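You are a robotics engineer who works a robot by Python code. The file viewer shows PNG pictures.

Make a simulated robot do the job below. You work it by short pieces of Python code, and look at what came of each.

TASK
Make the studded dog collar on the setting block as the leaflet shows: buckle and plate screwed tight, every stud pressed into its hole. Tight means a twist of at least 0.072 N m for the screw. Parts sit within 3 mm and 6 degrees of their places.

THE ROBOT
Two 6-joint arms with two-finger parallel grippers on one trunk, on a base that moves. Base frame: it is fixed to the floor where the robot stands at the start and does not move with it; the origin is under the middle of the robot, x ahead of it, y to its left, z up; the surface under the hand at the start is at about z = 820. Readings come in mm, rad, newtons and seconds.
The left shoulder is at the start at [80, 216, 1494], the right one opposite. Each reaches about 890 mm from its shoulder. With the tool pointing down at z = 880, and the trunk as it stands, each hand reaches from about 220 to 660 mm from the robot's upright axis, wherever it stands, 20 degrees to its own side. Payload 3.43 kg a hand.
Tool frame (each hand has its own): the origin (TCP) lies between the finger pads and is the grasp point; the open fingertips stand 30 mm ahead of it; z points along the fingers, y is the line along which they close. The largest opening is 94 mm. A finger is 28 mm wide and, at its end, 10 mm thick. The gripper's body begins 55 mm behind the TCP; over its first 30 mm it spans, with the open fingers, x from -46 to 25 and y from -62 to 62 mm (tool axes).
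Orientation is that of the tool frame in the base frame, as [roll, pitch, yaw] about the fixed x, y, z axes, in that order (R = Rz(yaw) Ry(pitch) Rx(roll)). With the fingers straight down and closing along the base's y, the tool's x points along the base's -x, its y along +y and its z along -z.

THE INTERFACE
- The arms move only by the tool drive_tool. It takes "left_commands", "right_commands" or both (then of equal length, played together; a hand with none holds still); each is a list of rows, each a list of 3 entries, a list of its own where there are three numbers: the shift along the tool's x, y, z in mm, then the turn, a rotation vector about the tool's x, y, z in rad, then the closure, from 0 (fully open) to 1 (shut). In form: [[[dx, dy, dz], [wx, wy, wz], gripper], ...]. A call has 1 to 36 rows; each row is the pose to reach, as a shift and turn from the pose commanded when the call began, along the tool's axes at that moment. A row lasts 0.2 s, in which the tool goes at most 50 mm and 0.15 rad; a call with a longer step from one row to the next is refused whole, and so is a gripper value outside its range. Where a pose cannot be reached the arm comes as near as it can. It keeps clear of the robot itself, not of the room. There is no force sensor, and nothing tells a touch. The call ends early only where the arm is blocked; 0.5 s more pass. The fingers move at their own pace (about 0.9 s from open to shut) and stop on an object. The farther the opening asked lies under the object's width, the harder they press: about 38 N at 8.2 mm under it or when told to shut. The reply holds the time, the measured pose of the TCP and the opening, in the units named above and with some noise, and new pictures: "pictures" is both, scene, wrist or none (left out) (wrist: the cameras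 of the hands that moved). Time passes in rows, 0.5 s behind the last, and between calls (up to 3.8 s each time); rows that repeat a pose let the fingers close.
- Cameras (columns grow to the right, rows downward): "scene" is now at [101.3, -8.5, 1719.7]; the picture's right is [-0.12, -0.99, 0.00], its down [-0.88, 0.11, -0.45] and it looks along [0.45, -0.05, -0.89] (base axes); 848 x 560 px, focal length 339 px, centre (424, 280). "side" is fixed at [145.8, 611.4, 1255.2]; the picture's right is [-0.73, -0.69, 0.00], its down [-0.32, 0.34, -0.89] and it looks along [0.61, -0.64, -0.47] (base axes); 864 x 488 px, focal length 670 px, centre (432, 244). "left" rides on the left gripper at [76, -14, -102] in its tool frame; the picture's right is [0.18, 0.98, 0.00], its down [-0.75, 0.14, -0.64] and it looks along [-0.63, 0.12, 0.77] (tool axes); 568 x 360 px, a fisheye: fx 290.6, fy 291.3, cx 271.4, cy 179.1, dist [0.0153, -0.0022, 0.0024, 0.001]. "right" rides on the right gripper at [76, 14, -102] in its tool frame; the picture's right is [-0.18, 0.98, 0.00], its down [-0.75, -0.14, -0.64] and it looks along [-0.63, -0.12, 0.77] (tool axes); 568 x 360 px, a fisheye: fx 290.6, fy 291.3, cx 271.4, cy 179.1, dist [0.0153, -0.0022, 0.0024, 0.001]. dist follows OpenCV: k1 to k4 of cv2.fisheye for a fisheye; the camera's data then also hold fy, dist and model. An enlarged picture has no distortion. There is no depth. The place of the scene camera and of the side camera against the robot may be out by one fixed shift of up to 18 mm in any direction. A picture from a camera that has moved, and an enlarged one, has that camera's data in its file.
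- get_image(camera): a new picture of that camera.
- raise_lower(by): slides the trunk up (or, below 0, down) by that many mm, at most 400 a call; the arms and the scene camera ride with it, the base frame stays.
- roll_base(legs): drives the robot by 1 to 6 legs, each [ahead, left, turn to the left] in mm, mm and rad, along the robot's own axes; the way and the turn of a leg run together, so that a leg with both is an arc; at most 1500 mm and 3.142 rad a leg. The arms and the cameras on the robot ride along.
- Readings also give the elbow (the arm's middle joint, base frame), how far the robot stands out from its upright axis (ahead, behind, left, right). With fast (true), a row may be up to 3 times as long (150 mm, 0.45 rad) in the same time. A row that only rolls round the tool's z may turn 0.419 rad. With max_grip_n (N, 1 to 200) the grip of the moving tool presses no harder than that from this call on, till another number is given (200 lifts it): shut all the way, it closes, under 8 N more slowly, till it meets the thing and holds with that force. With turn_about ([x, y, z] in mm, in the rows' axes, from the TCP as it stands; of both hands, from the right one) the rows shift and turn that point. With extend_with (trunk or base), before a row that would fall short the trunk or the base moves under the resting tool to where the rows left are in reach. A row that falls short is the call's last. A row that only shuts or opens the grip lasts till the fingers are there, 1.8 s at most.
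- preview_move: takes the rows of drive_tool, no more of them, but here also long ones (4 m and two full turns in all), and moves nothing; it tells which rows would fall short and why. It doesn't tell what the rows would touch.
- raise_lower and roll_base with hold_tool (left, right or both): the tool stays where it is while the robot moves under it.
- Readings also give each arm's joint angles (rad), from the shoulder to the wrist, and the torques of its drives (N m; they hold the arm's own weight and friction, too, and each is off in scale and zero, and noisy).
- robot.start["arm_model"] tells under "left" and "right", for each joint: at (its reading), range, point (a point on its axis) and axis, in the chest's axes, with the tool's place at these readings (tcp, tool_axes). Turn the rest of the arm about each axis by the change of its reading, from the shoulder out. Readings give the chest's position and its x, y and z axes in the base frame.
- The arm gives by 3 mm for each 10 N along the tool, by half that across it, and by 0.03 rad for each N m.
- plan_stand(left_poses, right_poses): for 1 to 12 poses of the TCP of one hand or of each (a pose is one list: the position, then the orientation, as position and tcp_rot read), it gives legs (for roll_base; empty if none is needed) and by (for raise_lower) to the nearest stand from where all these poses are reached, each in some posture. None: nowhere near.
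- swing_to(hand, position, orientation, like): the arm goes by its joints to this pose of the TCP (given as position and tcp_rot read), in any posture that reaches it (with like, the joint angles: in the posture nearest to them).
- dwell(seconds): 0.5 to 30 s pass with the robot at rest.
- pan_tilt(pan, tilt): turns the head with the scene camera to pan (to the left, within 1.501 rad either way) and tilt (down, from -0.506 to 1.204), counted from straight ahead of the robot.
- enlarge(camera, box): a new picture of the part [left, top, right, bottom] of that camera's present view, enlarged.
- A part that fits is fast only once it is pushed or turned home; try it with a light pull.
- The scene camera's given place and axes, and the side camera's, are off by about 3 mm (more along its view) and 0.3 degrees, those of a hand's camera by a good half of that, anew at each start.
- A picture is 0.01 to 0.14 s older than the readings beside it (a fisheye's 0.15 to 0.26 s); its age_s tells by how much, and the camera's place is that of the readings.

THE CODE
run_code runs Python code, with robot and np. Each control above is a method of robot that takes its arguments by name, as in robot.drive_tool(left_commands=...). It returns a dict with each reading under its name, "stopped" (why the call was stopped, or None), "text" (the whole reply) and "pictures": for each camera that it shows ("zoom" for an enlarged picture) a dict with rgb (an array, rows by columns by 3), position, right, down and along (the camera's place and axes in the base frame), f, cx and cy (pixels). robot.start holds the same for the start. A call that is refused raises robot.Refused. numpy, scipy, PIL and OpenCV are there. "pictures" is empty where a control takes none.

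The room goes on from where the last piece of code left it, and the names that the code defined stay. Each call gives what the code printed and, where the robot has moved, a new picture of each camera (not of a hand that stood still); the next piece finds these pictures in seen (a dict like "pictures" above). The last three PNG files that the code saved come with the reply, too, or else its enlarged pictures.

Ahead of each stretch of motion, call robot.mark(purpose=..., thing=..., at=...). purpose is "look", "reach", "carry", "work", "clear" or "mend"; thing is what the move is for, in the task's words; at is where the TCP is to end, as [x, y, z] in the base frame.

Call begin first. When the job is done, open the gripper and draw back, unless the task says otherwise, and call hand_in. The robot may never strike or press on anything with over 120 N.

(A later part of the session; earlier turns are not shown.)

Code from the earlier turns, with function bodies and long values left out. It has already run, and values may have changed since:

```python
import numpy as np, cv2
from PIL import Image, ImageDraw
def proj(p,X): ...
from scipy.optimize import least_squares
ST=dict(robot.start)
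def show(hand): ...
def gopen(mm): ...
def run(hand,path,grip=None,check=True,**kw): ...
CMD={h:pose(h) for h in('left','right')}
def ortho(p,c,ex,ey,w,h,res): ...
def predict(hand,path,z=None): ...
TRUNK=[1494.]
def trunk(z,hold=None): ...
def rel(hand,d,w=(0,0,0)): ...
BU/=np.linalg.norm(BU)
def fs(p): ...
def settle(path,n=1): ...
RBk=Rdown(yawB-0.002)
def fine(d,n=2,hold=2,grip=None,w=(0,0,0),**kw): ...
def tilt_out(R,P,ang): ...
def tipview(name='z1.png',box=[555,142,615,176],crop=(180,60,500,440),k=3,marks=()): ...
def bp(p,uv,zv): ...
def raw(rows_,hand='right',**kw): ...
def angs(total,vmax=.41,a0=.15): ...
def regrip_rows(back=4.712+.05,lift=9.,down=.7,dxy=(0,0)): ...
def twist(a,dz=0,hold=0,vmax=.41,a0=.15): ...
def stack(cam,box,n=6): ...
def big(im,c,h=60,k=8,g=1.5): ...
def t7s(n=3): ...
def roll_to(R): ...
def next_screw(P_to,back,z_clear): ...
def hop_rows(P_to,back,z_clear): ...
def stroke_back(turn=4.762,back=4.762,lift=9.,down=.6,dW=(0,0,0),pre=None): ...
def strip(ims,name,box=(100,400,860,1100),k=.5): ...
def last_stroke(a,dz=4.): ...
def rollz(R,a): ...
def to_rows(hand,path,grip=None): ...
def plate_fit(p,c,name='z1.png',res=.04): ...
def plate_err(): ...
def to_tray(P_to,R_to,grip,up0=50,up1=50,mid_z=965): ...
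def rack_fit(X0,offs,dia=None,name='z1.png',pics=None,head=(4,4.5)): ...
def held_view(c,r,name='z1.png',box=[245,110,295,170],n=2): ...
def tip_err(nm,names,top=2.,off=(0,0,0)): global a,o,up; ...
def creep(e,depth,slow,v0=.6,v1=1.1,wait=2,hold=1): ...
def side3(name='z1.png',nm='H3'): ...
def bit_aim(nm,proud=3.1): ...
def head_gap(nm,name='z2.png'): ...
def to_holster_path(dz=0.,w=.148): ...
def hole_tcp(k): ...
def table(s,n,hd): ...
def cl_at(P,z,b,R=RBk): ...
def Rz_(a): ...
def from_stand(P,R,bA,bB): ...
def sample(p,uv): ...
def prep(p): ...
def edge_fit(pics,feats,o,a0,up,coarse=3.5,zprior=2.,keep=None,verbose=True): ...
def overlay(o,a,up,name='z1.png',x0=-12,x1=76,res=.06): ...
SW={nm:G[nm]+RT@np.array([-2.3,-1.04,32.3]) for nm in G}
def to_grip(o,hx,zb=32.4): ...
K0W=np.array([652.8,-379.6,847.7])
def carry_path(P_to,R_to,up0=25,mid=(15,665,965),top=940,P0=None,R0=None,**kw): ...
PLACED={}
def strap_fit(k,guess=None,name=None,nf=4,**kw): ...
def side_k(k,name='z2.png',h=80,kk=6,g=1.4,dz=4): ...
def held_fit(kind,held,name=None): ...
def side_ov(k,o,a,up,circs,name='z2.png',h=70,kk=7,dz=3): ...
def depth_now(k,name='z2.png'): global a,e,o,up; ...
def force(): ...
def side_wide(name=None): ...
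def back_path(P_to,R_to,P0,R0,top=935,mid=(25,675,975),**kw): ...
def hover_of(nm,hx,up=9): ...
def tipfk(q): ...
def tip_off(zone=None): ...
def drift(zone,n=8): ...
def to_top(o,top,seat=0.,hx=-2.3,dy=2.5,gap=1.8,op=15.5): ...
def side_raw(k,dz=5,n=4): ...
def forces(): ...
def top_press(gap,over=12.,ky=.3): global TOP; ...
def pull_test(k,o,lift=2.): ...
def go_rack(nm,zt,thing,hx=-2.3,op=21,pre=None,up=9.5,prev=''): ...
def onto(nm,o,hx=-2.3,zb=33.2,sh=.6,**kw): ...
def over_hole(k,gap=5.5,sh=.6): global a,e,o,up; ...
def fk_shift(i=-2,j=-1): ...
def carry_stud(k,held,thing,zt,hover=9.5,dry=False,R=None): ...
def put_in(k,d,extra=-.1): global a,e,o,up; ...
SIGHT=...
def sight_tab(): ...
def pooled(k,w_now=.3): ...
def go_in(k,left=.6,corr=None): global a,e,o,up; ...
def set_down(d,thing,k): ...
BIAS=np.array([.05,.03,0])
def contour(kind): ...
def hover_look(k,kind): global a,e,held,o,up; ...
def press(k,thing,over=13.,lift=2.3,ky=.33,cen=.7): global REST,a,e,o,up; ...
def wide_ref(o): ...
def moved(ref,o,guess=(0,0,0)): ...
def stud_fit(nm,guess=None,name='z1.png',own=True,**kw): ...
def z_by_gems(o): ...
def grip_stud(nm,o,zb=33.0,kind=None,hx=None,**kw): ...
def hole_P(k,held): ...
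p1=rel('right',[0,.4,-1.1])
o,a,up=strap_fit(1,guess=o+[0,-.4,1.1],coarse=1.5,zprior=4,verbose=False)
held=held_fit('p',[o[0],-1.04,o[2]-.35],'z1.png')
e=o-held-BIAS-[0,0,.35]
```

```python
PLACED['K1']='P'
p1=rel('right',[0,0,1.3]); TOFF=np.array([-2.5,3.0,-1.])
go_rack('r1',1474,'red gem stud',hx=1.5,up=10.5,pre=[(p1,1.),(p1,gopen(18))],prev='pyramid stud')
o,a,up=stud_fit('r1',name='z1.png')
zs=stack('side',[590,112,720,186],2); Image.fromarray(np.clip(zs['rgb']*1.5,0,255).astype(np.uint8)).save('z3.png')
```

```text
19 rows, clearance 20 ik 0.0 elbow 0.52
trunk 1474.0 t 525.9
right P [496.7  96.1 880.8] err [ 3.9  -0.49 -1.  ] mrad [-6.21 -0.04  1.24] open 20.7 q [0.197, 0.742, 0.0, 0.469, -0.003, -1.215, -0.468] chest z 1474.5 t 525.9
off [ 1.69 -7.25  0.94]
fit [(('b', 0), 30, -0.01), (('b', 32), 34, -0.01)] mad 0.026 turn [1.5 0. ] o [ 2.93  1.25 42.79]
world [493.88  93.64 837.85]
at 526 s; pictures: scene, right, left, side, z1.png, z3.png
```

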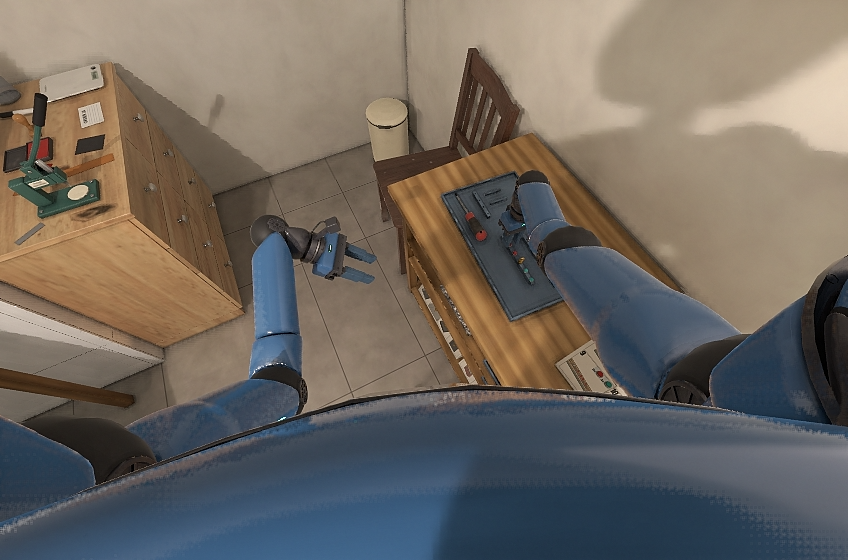

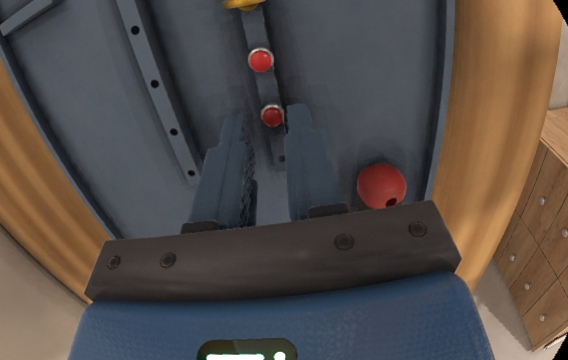

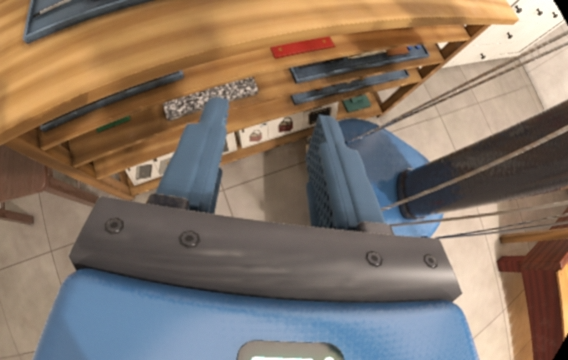

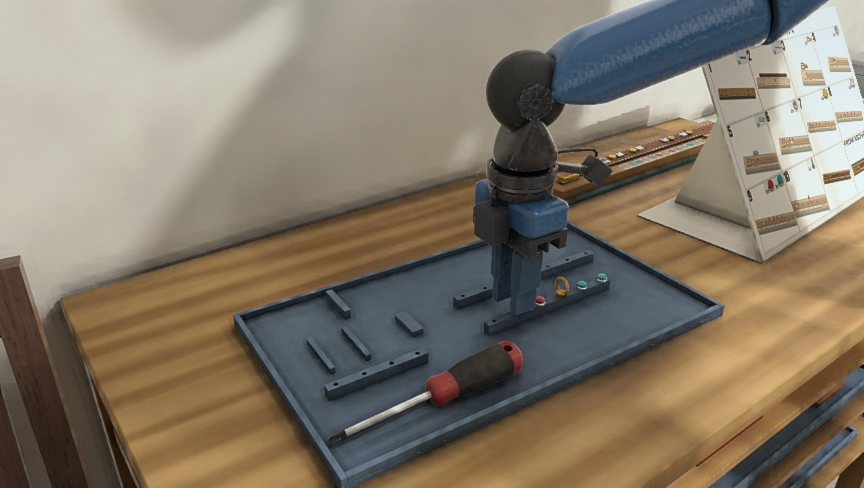

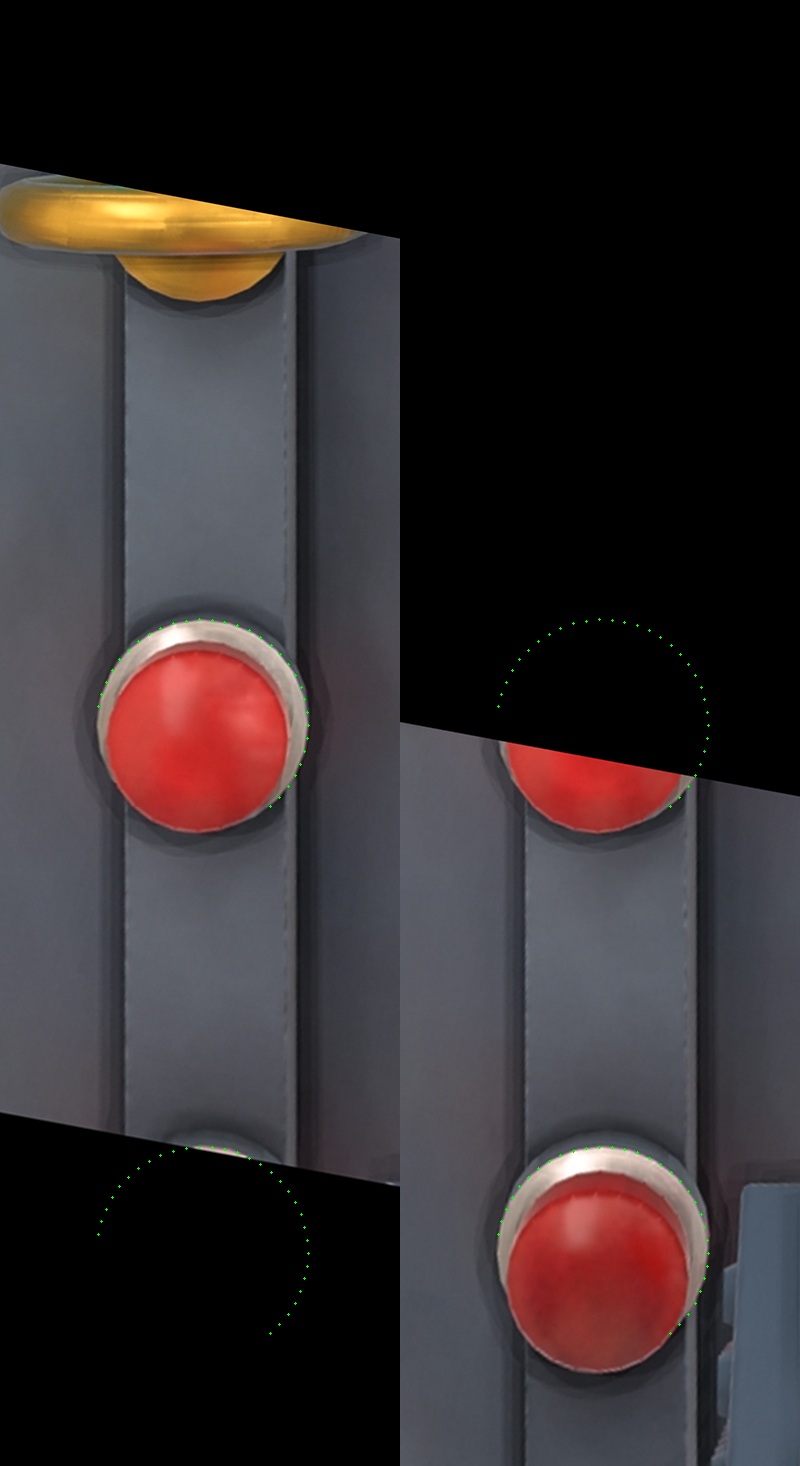

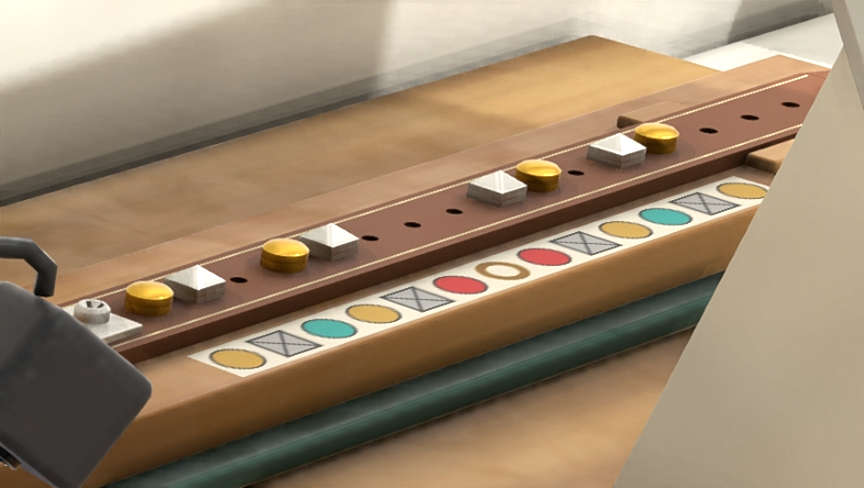

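```python
o=onto('r1',o,hx=1.5,zb=34.5,sh=.35)
assert abs(o[1]+1.04)<2.5 and 32<o[2]<36.8
def gem_fit(held,name='z1.png'):
    """the held gem from the front arc of its base"""
    p=stack('right',[245,105,295,165],2); q=prep(p); h=np.array(held,float); t=np.linspace(-.55,.6,16); Nw=np.c_[np.cos(t),np.sin(t),0*t]
    for w in(.6,.3,.25):
        X=h+Nw*6.4-[0,0,1.85]; s=np.arange(-w,w+.001,.02); Y=X[:,None]+s[None,:,None]*Nw[:,None]
        g=np.linalg.norm(sample(q,proj(q,Y+.08*Nw[:,None]))-sample(q,proj(q,Y-.08*Nw[:,None])),axis=-1); r=s[g.argmax(1)]
        f=least_squares(lambda d:np.r_[(r-Nw[:,:2]@d)/.08,(h[1]+d[1]+1.04)/.06],[0,0],loss='soft_l1'); h[:2]+=f.x
    print('held',h,'mad',np.median(abs(f.fun[:-1]))*.08)
    if name:
        im=np.clip(ortho(q,h-[0,0,1.85],np.array([0,1.,0]),np.array([-1.,0,0]),600,760,.025)*1.3,0,255).astype(np.uint8).copy()
        for u in np.linspace(0,2*np.pi,48): cv2.circle(im,(int(300+6.4*np.sin(u)/.025),int(380-6.4*np.cos(u)/.025)),1,(0,255,0),-1)
        Image.fromarray(im).save(name)
    return h
_held_fit=held_fit
def held_fit(kind,held,name=None): return gem_fit(held,name) if kind in'rt' else _held_fit(kind,held,name)
held=grip_stud('r1',o,zb=34.2,hx=1.5)
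c=proj(fs(seen['side']),SW['r1']); zs=stack('side',[int(c[0])-30,int(c[1])-22,int(c[0])+30,int(c[1])+12],3); Image.fromarray(np.clip(zs['rgb']*1.6,0,255).astype(np.uint8)).save('z2.png')
```

```text
expected drift [ 1.45  0.89 -0.02]
move [0.92 1.98 8.3 ]
right P [495.7  95.9 872.4] err [ 5.05 -0.29 -1.1 ] mrad [-6.21 -0.04  1.24] open 20.7 q [0.195, 0.756, 0.0, 0.421, -0.003, -1.182, -0.466] chest z 1471.2 t 527.0
[0.41, 18.14, 1.58, 7.23, -0.08, -0.18, -0.07]
fit [(('b', 0), 29, 0.0), (('b', 32), 37, -0.01)] mad 0.024 turn [ 2.2 -0. ] o [ 1.6  -0.35 35.55]
world [494.81  94.13 837.68]
right P [494.9  96.8 871.8] err [ 4.67  0.58 -0.49] mrad [-6.21 -0.04  1.24] open 9.3 q [0.195, 0.768, 0.0, 0.391, -0.003, -1.166, -0.466] chest z 1471.2 t 527.9
match 0.9911 [1.0017000436782837, 0.00019999999494757503, -9.999999747378752e-05, 1.0002000331878662] now [ 1.51 -0.46 34.2 ]
by joints [ 1.17 -0.57 33.87]
held [ 1.5  -1.06 34.2 ] mad 0.012987059434937822
at 528 s; pictures: scene, right, side, z1.png, z2.png
```

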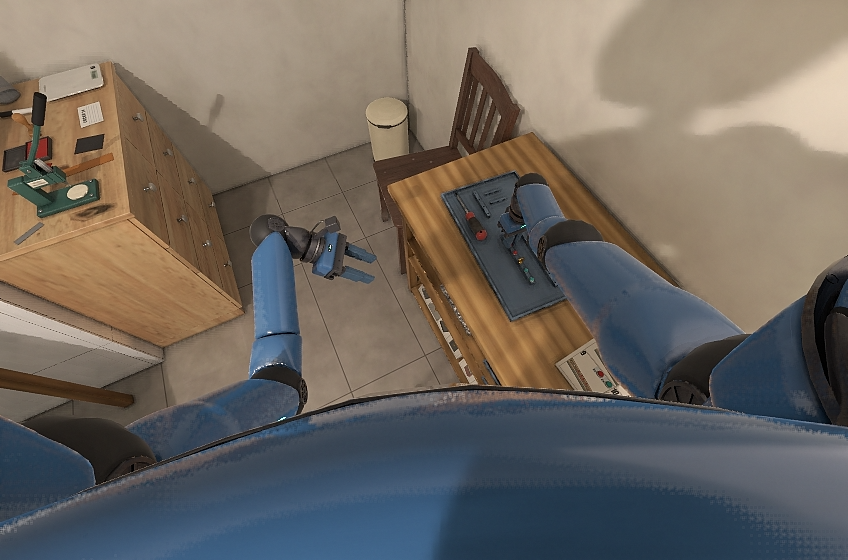

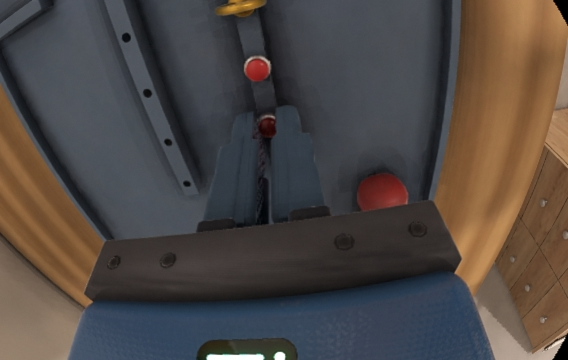

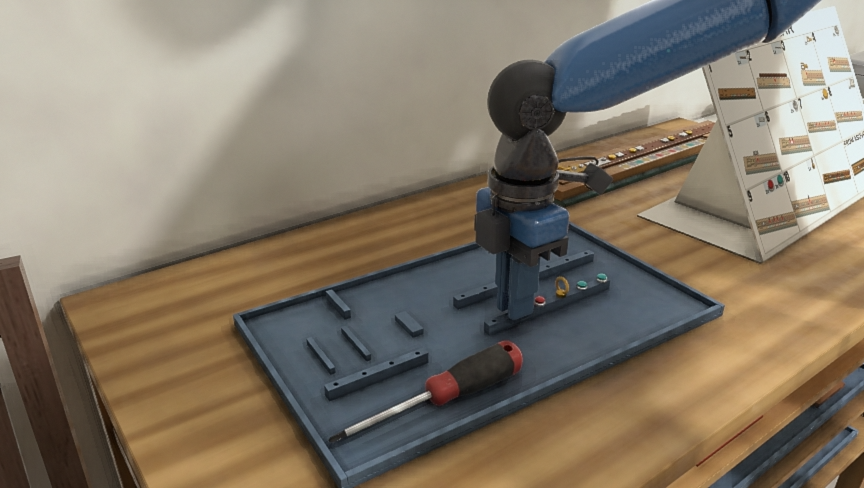

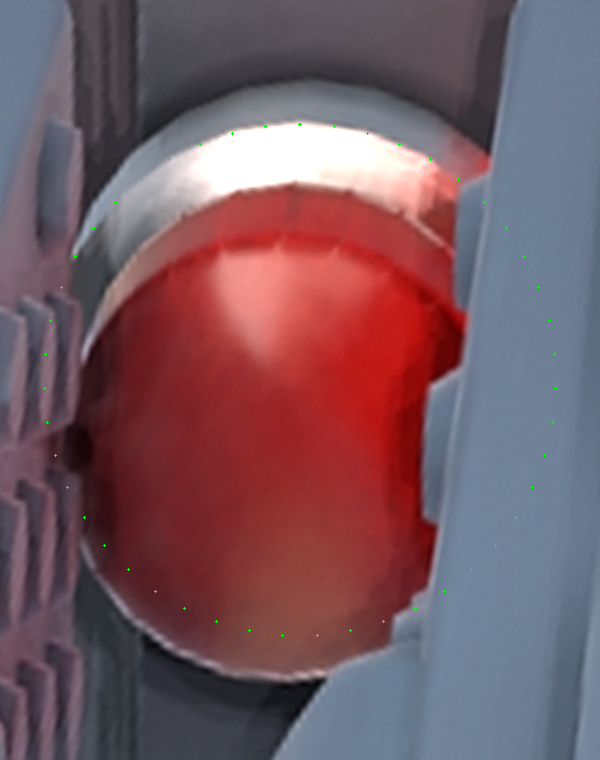

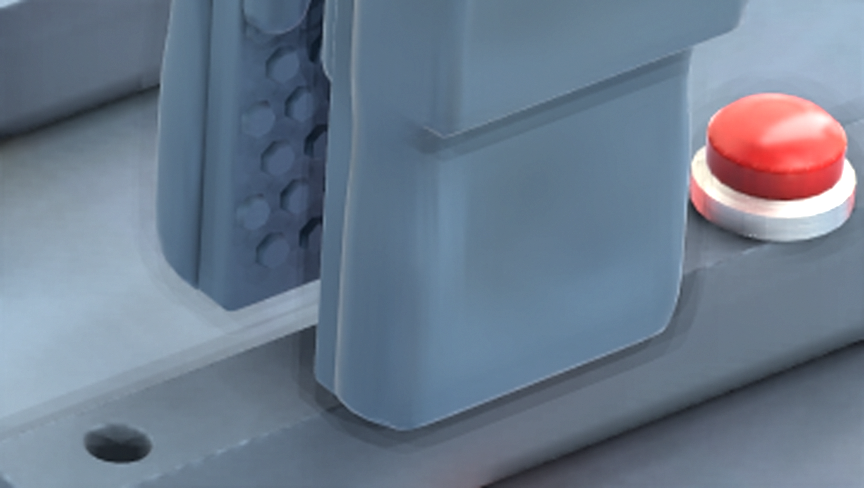

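```python
carry_stud(7,held,'red gem stud',1507,hover=9.5); hover_look(7,'r')
```

```text
21 rows, clearance 22 ik 0.0 elbow 0.55
trunk 1507.0 t 529.0
right P [ 632.7 -498.4  892.4] err [3.64 1.2  0.6 ] mrad [-0.28 -1.57 -2.76] open 9.2 q [1.388, 0.637, 0.0, 0.6, 0.0, -1.236, -1.733] chest z 1505.4 t 533.6
off [ 2.65 -3.53 -2.15]
fit [(('P', 18), 80, 0.03), (('G', 36), 40, -0.02), (('s', 54), 39, -0.05)] mad 0.027 turn [-0.3 -0.2] o [ 3.97  0.69 45.08]
K0 world [ 652.41 -380.37  848.55]
held [ 1.51 -1.09 34.2 ] mad 0.013948215777893907
hole-head [ 2.41  1.74 10.88]
[[ 1.   -1.27  1.93 -1.68]
 [ 7.    0.27  3.25  0.98]] pooled [-1.84 -1.   -0.95]
at 534 s; pictures: scene, right, left, side, z1.png, z3.png
```

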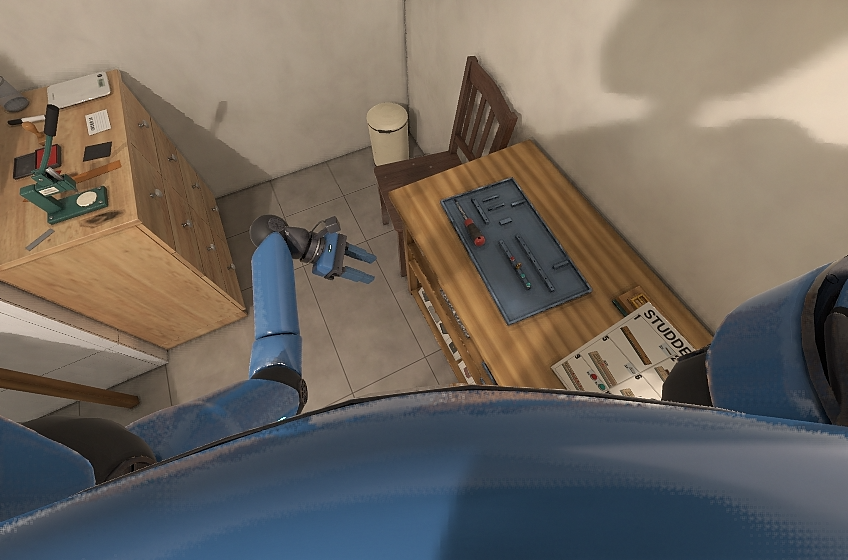

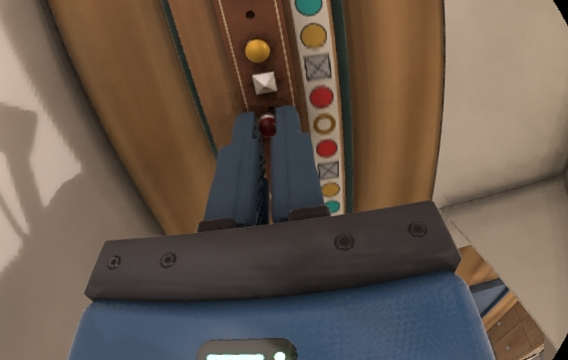

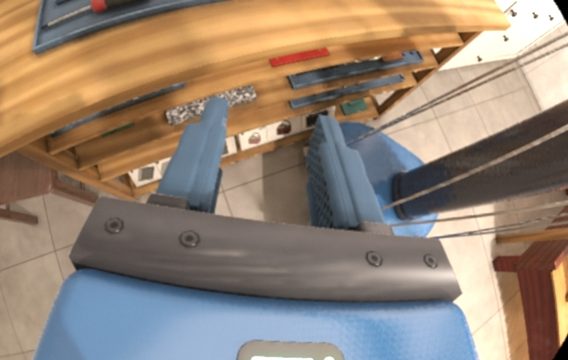

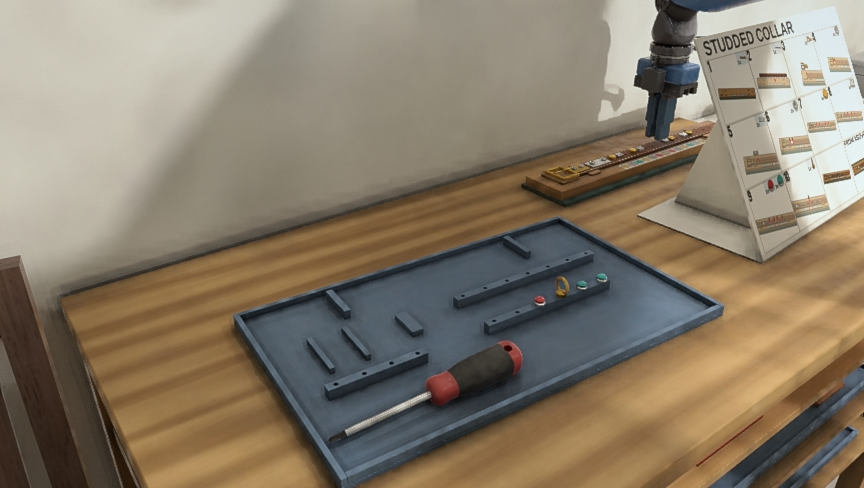

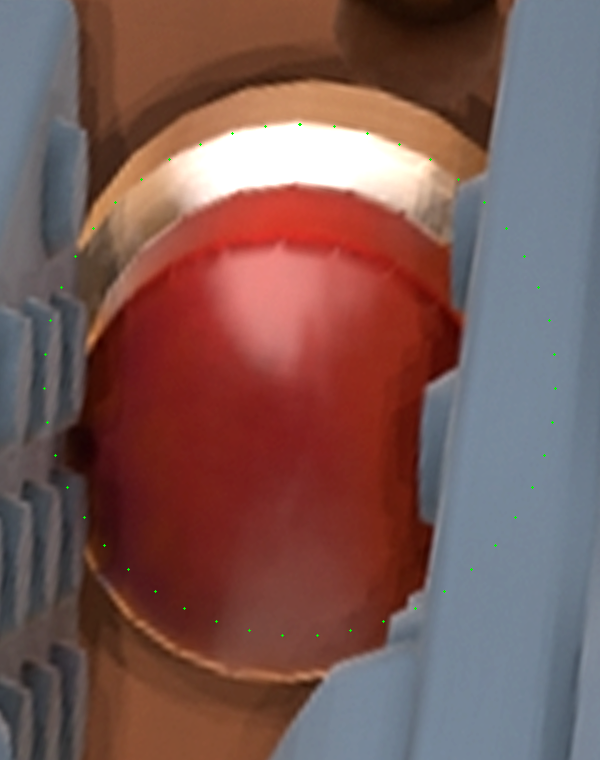

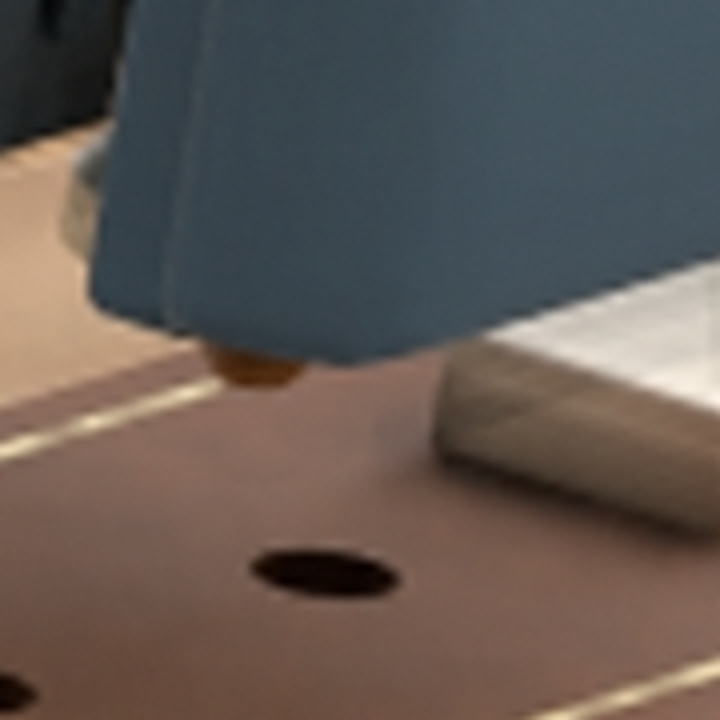

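```python
def over_hole(k,corr,gap=6.2):
    global o,a,up,e
    d=e+np.array(corr)-[0,0,gap]; fine(d,n=2,hold=1); print('off',tip_off('B'))
    o,a,up=strap_fit(k,guess=o-d,coarse=2.5,verbose=False); e=o-held-BIAS; print('hole-head',e)
    SIGHT.append((k,tuple(CMD['right'][0]),tuple(o))); print(sight_tab()[-4:])
    side_k(k,'z3.png',h=90,kk=4,dz=4)
over_hole(7,[-.8,-.6,-.7])
```

```text
right P [ 631.3 -500.5  887.7] err [ 3.65  0.48 -0.13] mrad [-0.28 -1.57 -2.76] open 9.2 q [1.395, 0.646, 0.0, 0.569, 0.0, -1.211, -1.738] chest z 1505.4 t 534.4
[0.25, 17.01, 1.68, 7.34, -0.12, -0.24, -0.01]
off [ 4.72 -4.04 -2.05]
K0 world [ 652.91 -379.92  847.52]
hole-head [0.1  0.32 6.44]
[[ 1.   -0.44  1.05 -0.65]
 [ 1.   -1.27  1.93 -1.68]
 [ 7.    0.27  3.25  0.98]
 [ 7.   -0.43  2.96  0.52]]
at 534 s; pictures: scene, right, side, z3.png
```

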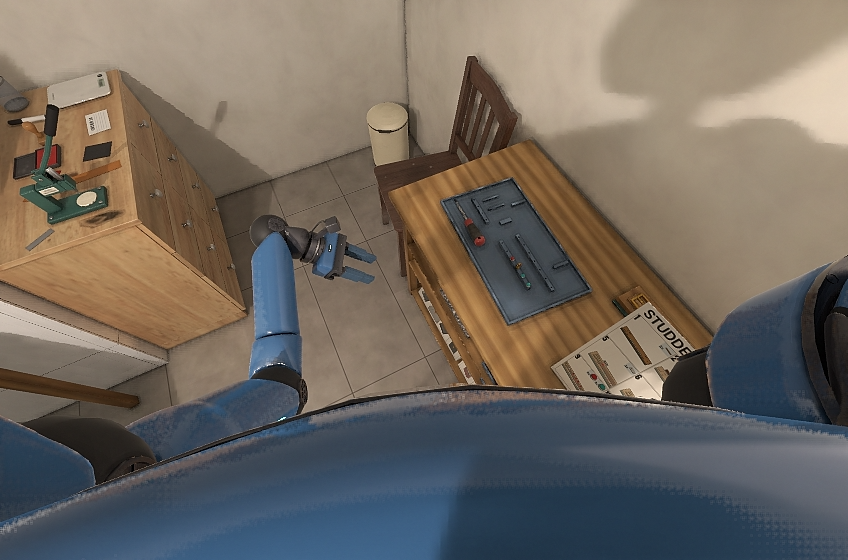

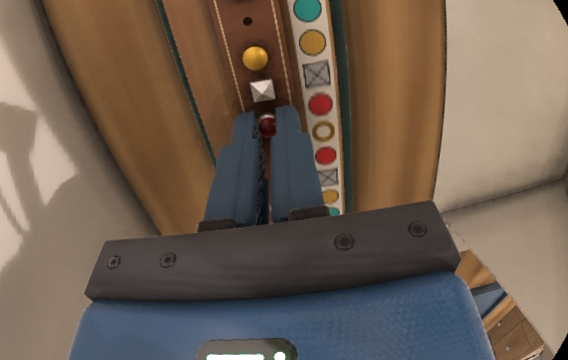

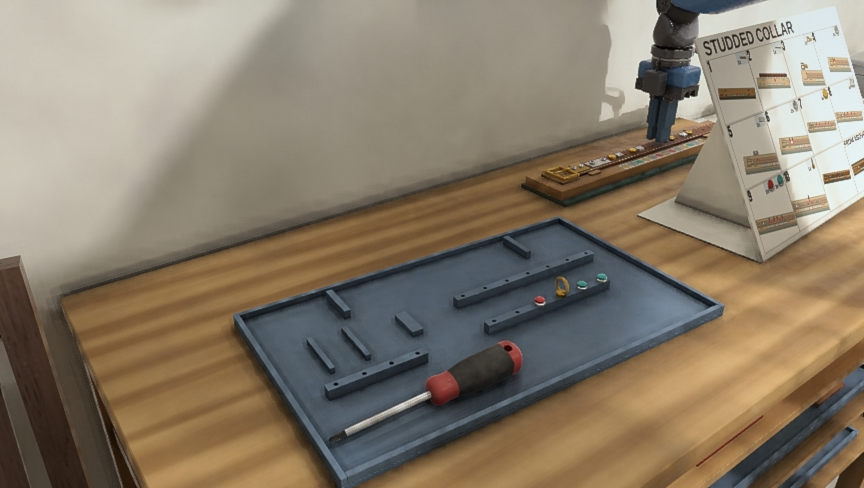

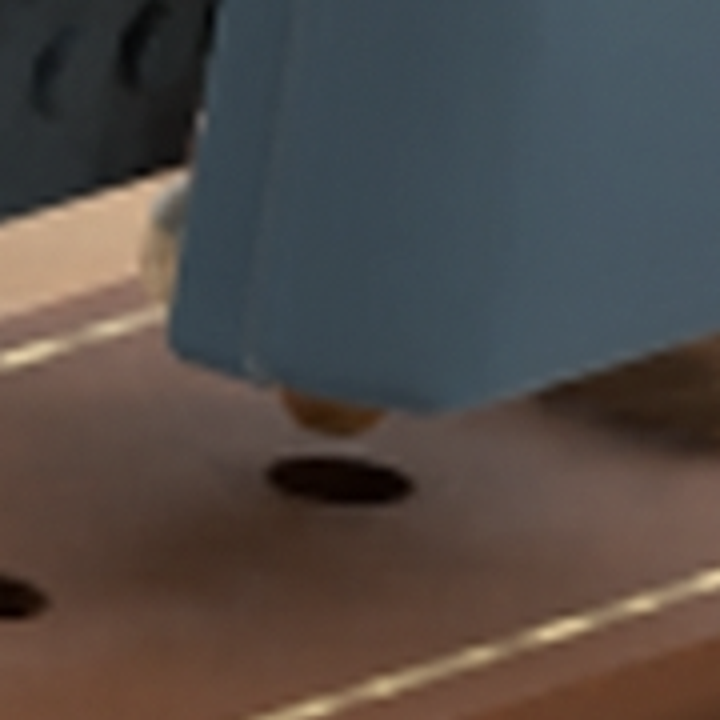

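```python
put_in(7,[-.1,.1,6.1],extra=-.4)
```

```text
aim [-0.1  0.1  6.1]
right P [ 630.4 -502.7  881.4] err [ 2.83 -1.83 -0.73] mrad [-2.04 -0.05 -2.76] open 9.2 q [1.393, 0.668, 0.0, 0.504, -0.002, -1.171, -1.737] chest z 1505.3 t 536.3
[-0.02, 19.18, 1.57, 7.46, 0.09, 0.15, -0.03] [-95.9, -282.0, 1505.3]
off [ 3.96 -2.86 -1.16] Fz -1 Fy 1 Fx 1
K0 world [ 651.71 -379.01  848.5 ]
hole-head [0.04 0.11 0.45]
at 536 s; pictures: scene, right, side, z3.png
```

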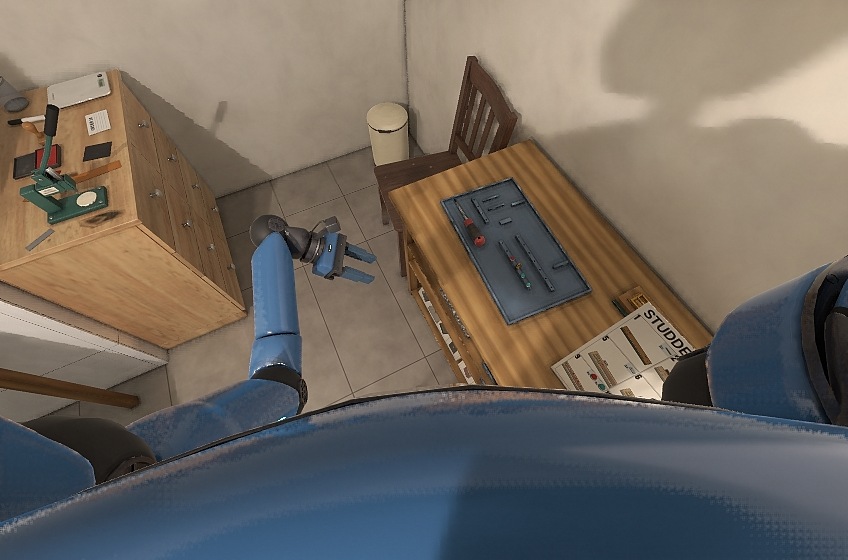

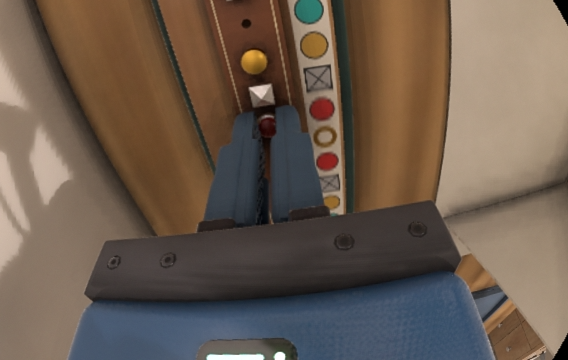

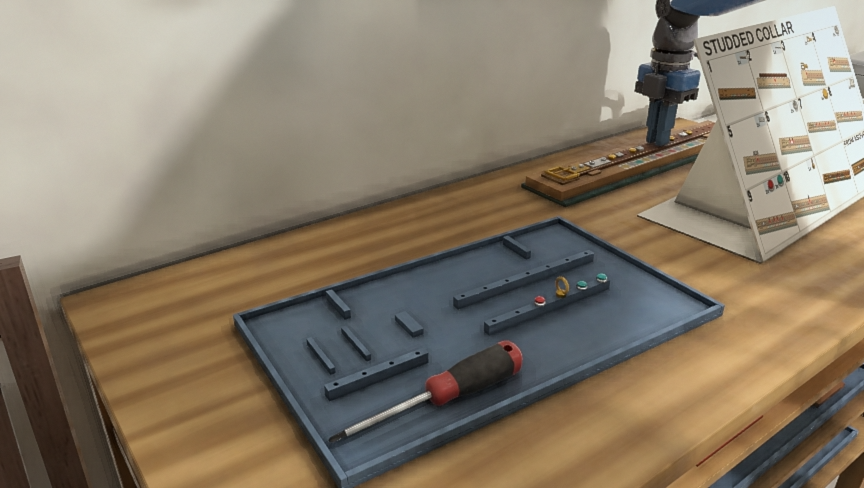

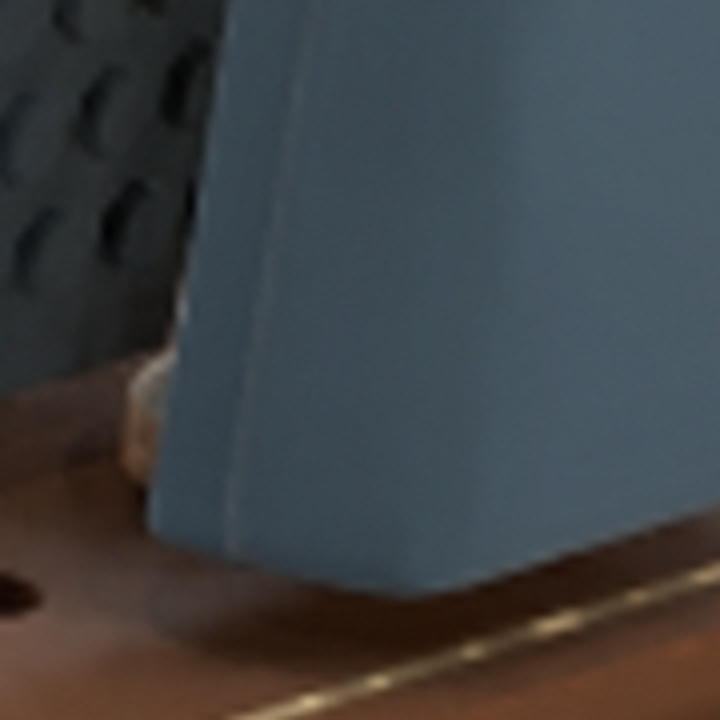

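```python
SIGHT.append((7,tuple(CMD['right'][0]),tuple(o)))
press(7,'red gem stud',ky=.33)
```

```text
right P [ 630.  -502.5  881.3] err [ 6.73 -2.38 12.62] mrad [ -6.16 -11.69  -1.74] open 9.2 q [1.395, 0.7, 0.0, 0.429, 0.0, -1.121, -1.738] chest z 1506.5 t 537.3
press Fz 24 Fy 2 Fx -1
K0 world [ 652.95 -377.87  848.24]
pressed: strap in hand [ 1.48 -1.06 34.46]
right P [ 629.5 -502.9  883.9] err [ 2.01 -2.02 -0.08] mrad [-0.7   1.74 -3.77] open 9.2 q [1.393, 0.667, 0.0, 0.515, -0.003, -1.183, -1.735] chest z 1505.6 t 538.6
pull 2.3 Fz -2 Fy 3 Fx 2 off [ 4.29 -3.71 -1.85]
K0 world [ 653.78 -380.64  850.85]
pulled: strap in hand [ 1.42 -1.11 34.31]
at 539 s; pictures: scene, side, z3.png
```

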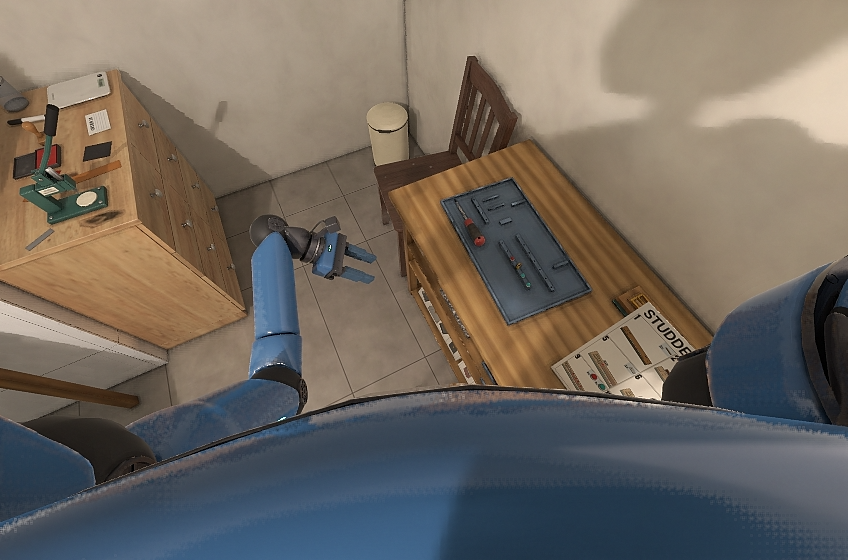

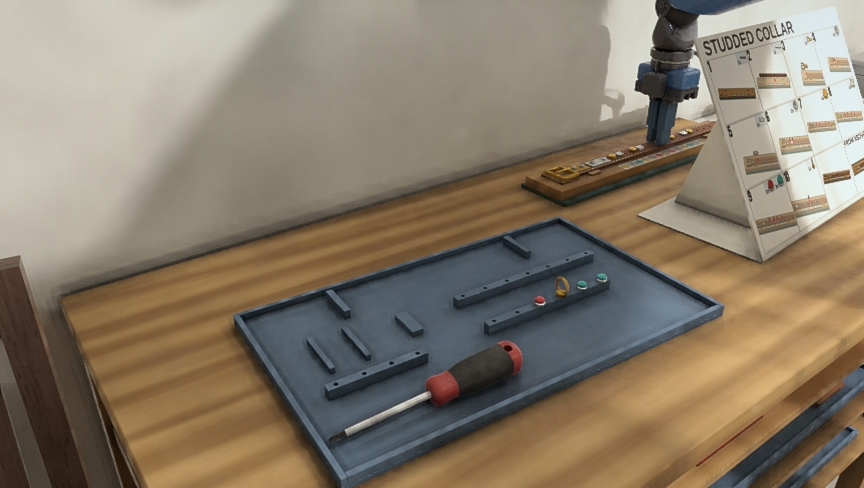

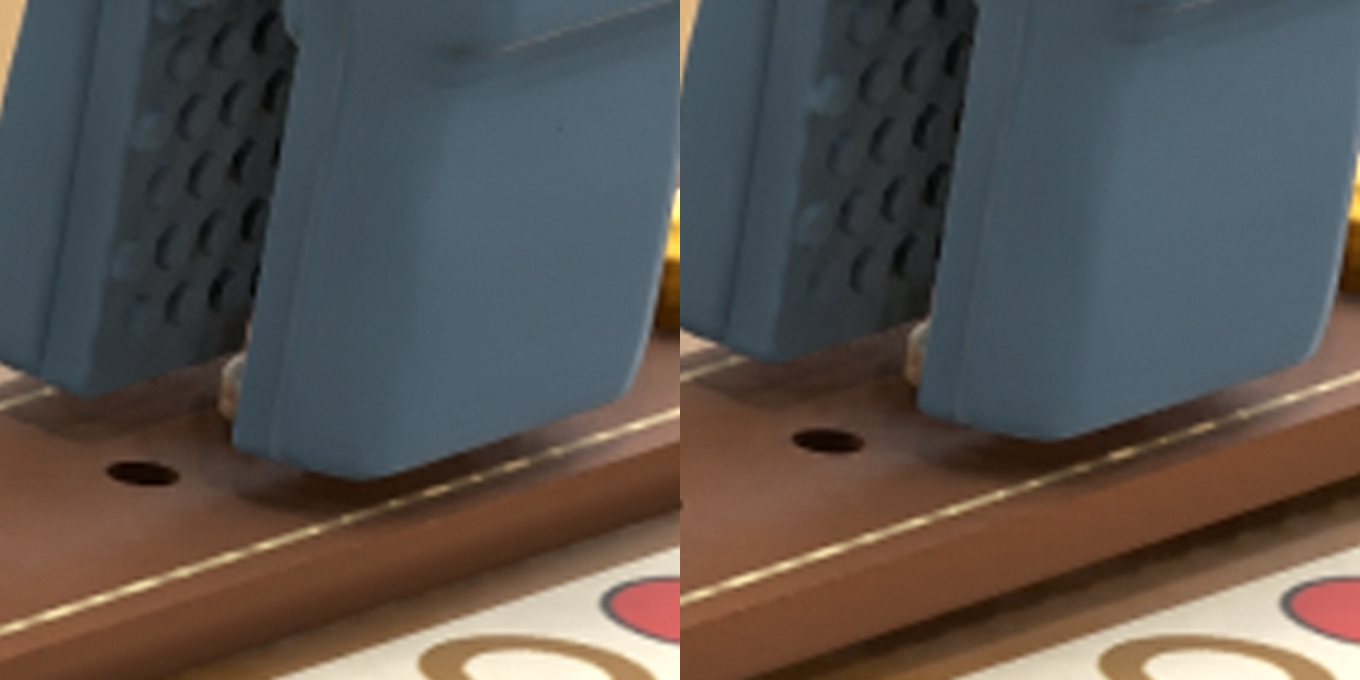

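```python
PLACED['K7']='B'
set_down([-.2,.3,2.0],'red gem stud',7)
o,a,up=strap_fit(7,guess=o+[0,0,.5],coarse=2,zprior=4); SIGHT.append((7,tuple(CMD['right'][0]),tuple(o))); assert abs((CMD['right'][0]+RBk@o)[2]-847.7)<1.9
TOFF=np.array([-1.8,4.2,-.5])
go_rack('r2',1507,'red gem stud',hx=-6,up=11.5)
o,a,up=stud_fit('r2',name='z1.png')
zs=stack('side',[590,112,720,186],2); Image.fromarray(np.clip(zs['rgb']*1.5,0,255).astype(np.uint8)).save('z3.png')
```

```text
right P [ 632.9 -503.5  881.5] err [ 5.67 -2.87 -0.48] mrad [-2.67  2.1  -3.77] open 18.1 q [1.393, 0.682, 0.0, 0.483, -0.003, -1.166, -1.735] chest z 1505.9 t 539.7
Fz -2 Fy -0 Fx 0
fit [(('P', 18), 68, 0.03), (('G', 36), 55, -0.03), (('s', 54), 40, -0.05)] mad 0.026 turn [-1.1 -0.3] o [ 1.45  0.21 35.76]
K0 world [ 653.49 -380.14  847.6 ]
21 rows, clearance 21 ik 0.0 elbow 0.64
right P [485.6  59.6 879.7] err [ 4.33  1.28 -2.6 ] mrad [-2.26  3.26  1.23] open 21.1 q [0.229, 0.599, 0.0, 0.628, 0.002, -1.232, -0.503] chest z 1506.1 t 544.5
off [ 0.4  -6.51  0.22]
fit [(('b', 0), 29, 0.0), (('b', 64), 25, 0.0)] mad 0.025 turn [ 2.6 -0. ] o [-3.81 -0.67 43.35]
world [487.26  62.17 838.79]
at 544 s; pictures: scene, right, side, z1.png, z3.png
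```

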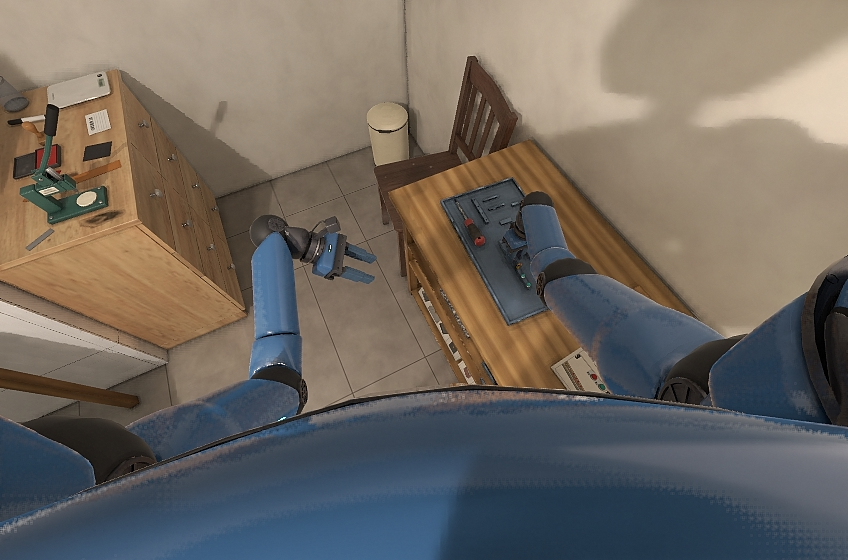

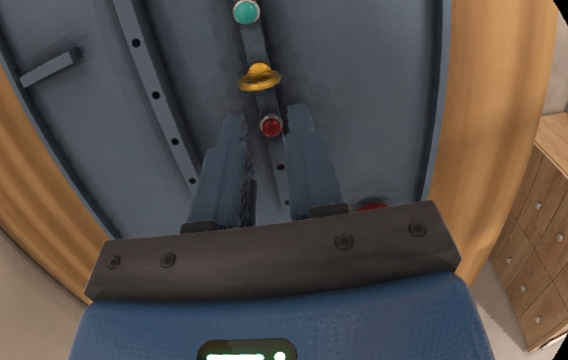

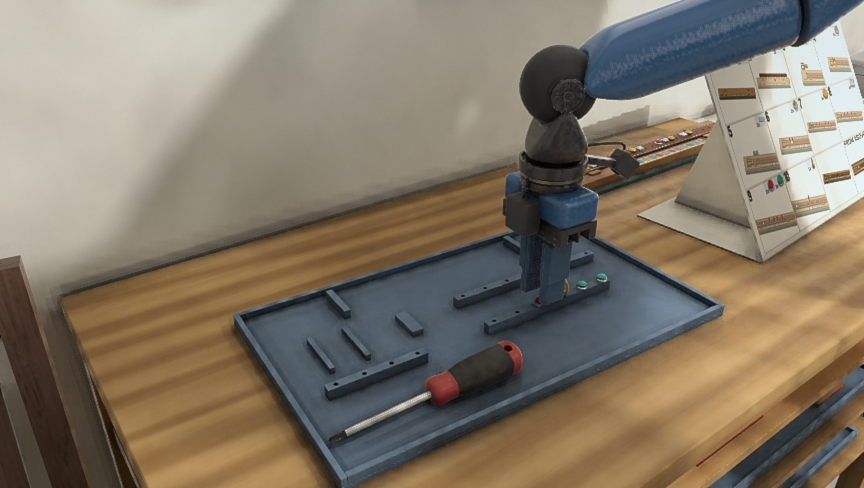

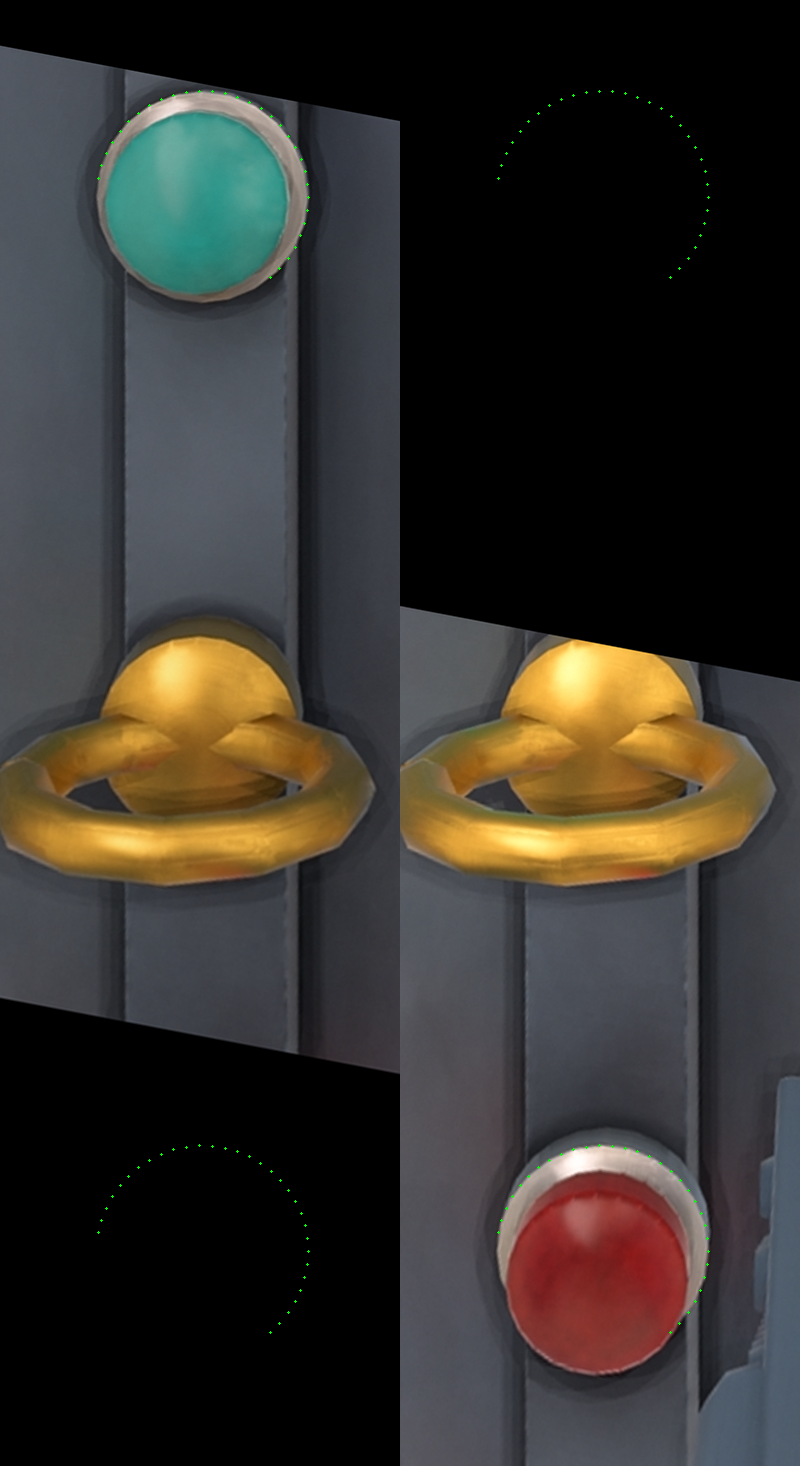

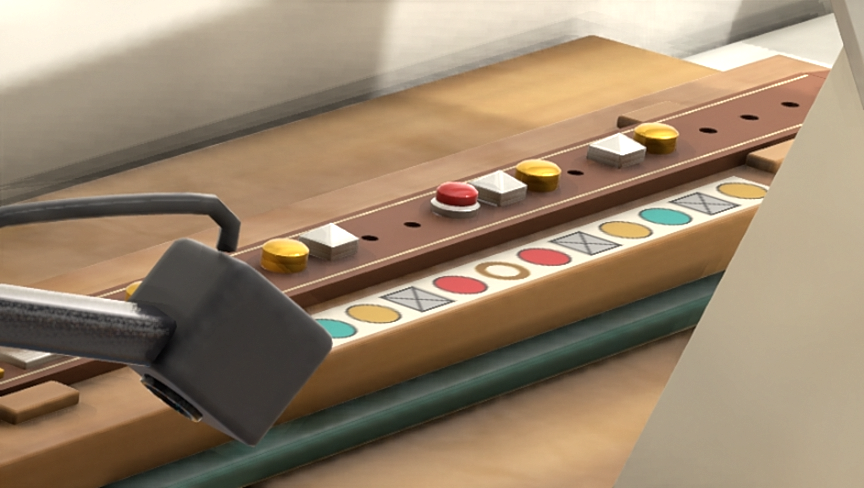

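```python
o=onto('r2',o,hx=-6,zb=34.5,sh=.3)
assert abs(o[1]+1.04)<2.5 and 32<o[2]<36.8
held=grip_stud('r2',o,zb=34.2,hx=-6)
assert 33.5<held[2]<35.2 and 8.5<ST['right_opening']<10 and held[0]<-4.6
def hole_P(k,held): return K0W+18*k*BU-RBk@held+RBk@np.array([-1.,2.5,0.])
def carry_stud(k,held,thing,zt,hover=9.5,dry=False,R=None,lift=45):
    R=RBk if R is None else R
    Pt=hole_P(k,held)+[0,0,hover]
    dz=zt-TRUNK[0]
    if dz>2:   # the trunk lifts it out of the rack
        path=carry_path(Pt,R,up0=0 if dz>lift else lift-dz,mid=(25,675,975),P0=CMD['right'][0]+[0,0,dz],R0=CMD['right'][1]); zc=zt
    else:
        path=carry_path(Pt-[0,0,dz if dz<-2 else 0],R,up0=lift,mid=(25,675,975)); zc=TRUNK[0]
    pr,qq=predict('right',path,zc); print(len(path),'rows, clearance',min(c[0] for c in pr),'ik',max(c[1] for c in pr),'elbow',min(c[2] for c in pr))
    if dry: return path
    assert min(c[0] for c in pr)>=12 and max(c[1] for c in pr)<.5
    robot.mark(purpose="carry",thing=thing,at=list(map(float,hole_P(k,held))))
    if dz>2: trunk(zt)
    run('right',settle(path,1 if dz<-2 else 2))
    if dz<-2: trunk(zt)
    show('right')
carry_stud(5,held,'red gem stud',1507,hover=9.5,lift=55); hover_look(5,'r')
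```

```text
expected drift [ 1.42 -0.46 -0.46]
move [1.76 0.51 8.99]
right P [483.7  57.3 871.2] err [ 3.37  0.55 -2.11] mrad [-2.26  3.26  1.23] open 21.1 q [0.23, 0.609, 0.0, 0.581, 0.002, -1.194, -0.503] chest z 1506.1 t 545.5
[0.27, 16.55, 1.72, 7.34, -0.05, -0.21, -0.07]
fit [(('b', 0), 26, 0.0), (('b', 64), 32, -0.0)] mad 0.024 turn [2.1 0. ] o [-6.25 -1.7  34.19]
world [489.18  62.14 838.81]
right P [483.8  57.4 871.2] err [ 3.47  0.65 -2.11] mrad [-2.26  3.26  1.23] open 9.4 q [0.23, 0.611, 0.0, 0.576, 0.002, -1.192, -0.503] chest z 1506.1 t 546.5
match 0.9901 [0.9988999962806702, 9.999999747378752e-05, 0.00279999990016222, 0.9986000061035156] now [-6.07 -1.68 34.36]
by joints [-6.38 -1.77 33.83]
held [-6.04 -1.09 34.36] mad 0.026940364722529857
21 rows, clearance 19 ik 0.0 elbow 0.67
right P [ 635.5 -472.7  891.1] err [ 2.74 -0.13 -0.46] mrad [-0.88  0.76 -8.76] open 9.4 q [1.339, 0.607, 0.0, 0.653, -0.002, -1.262, -1.677] chest z 1506.1 t 551.2
off [ 3.8  -2.62 -1.82]
fit [(('s', 18), 80, -0.03), (('B', 36), 41, -0.0), (('P', 54), 40, 0.05), (('G', 72), 19, -0.02)] mad 0.026 turn [0.1 0.4] o [-5.31 -0.91 44.5 ]
K0 world [ 653.55 -378.37  849.65]
held [-6.03 -1.12 34.36] mad 0.015683312742614954
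hole-head [ 0.67  0.18 10.14]
[[ 7.   -0.91  4.39  1.49]
 [ 5.   -0.27  2.68  0.64]] pooled [-0.99 -0.32 -0.5 ]
at 551 s; pictures: scene, right, side, z1.png, z3.png
```

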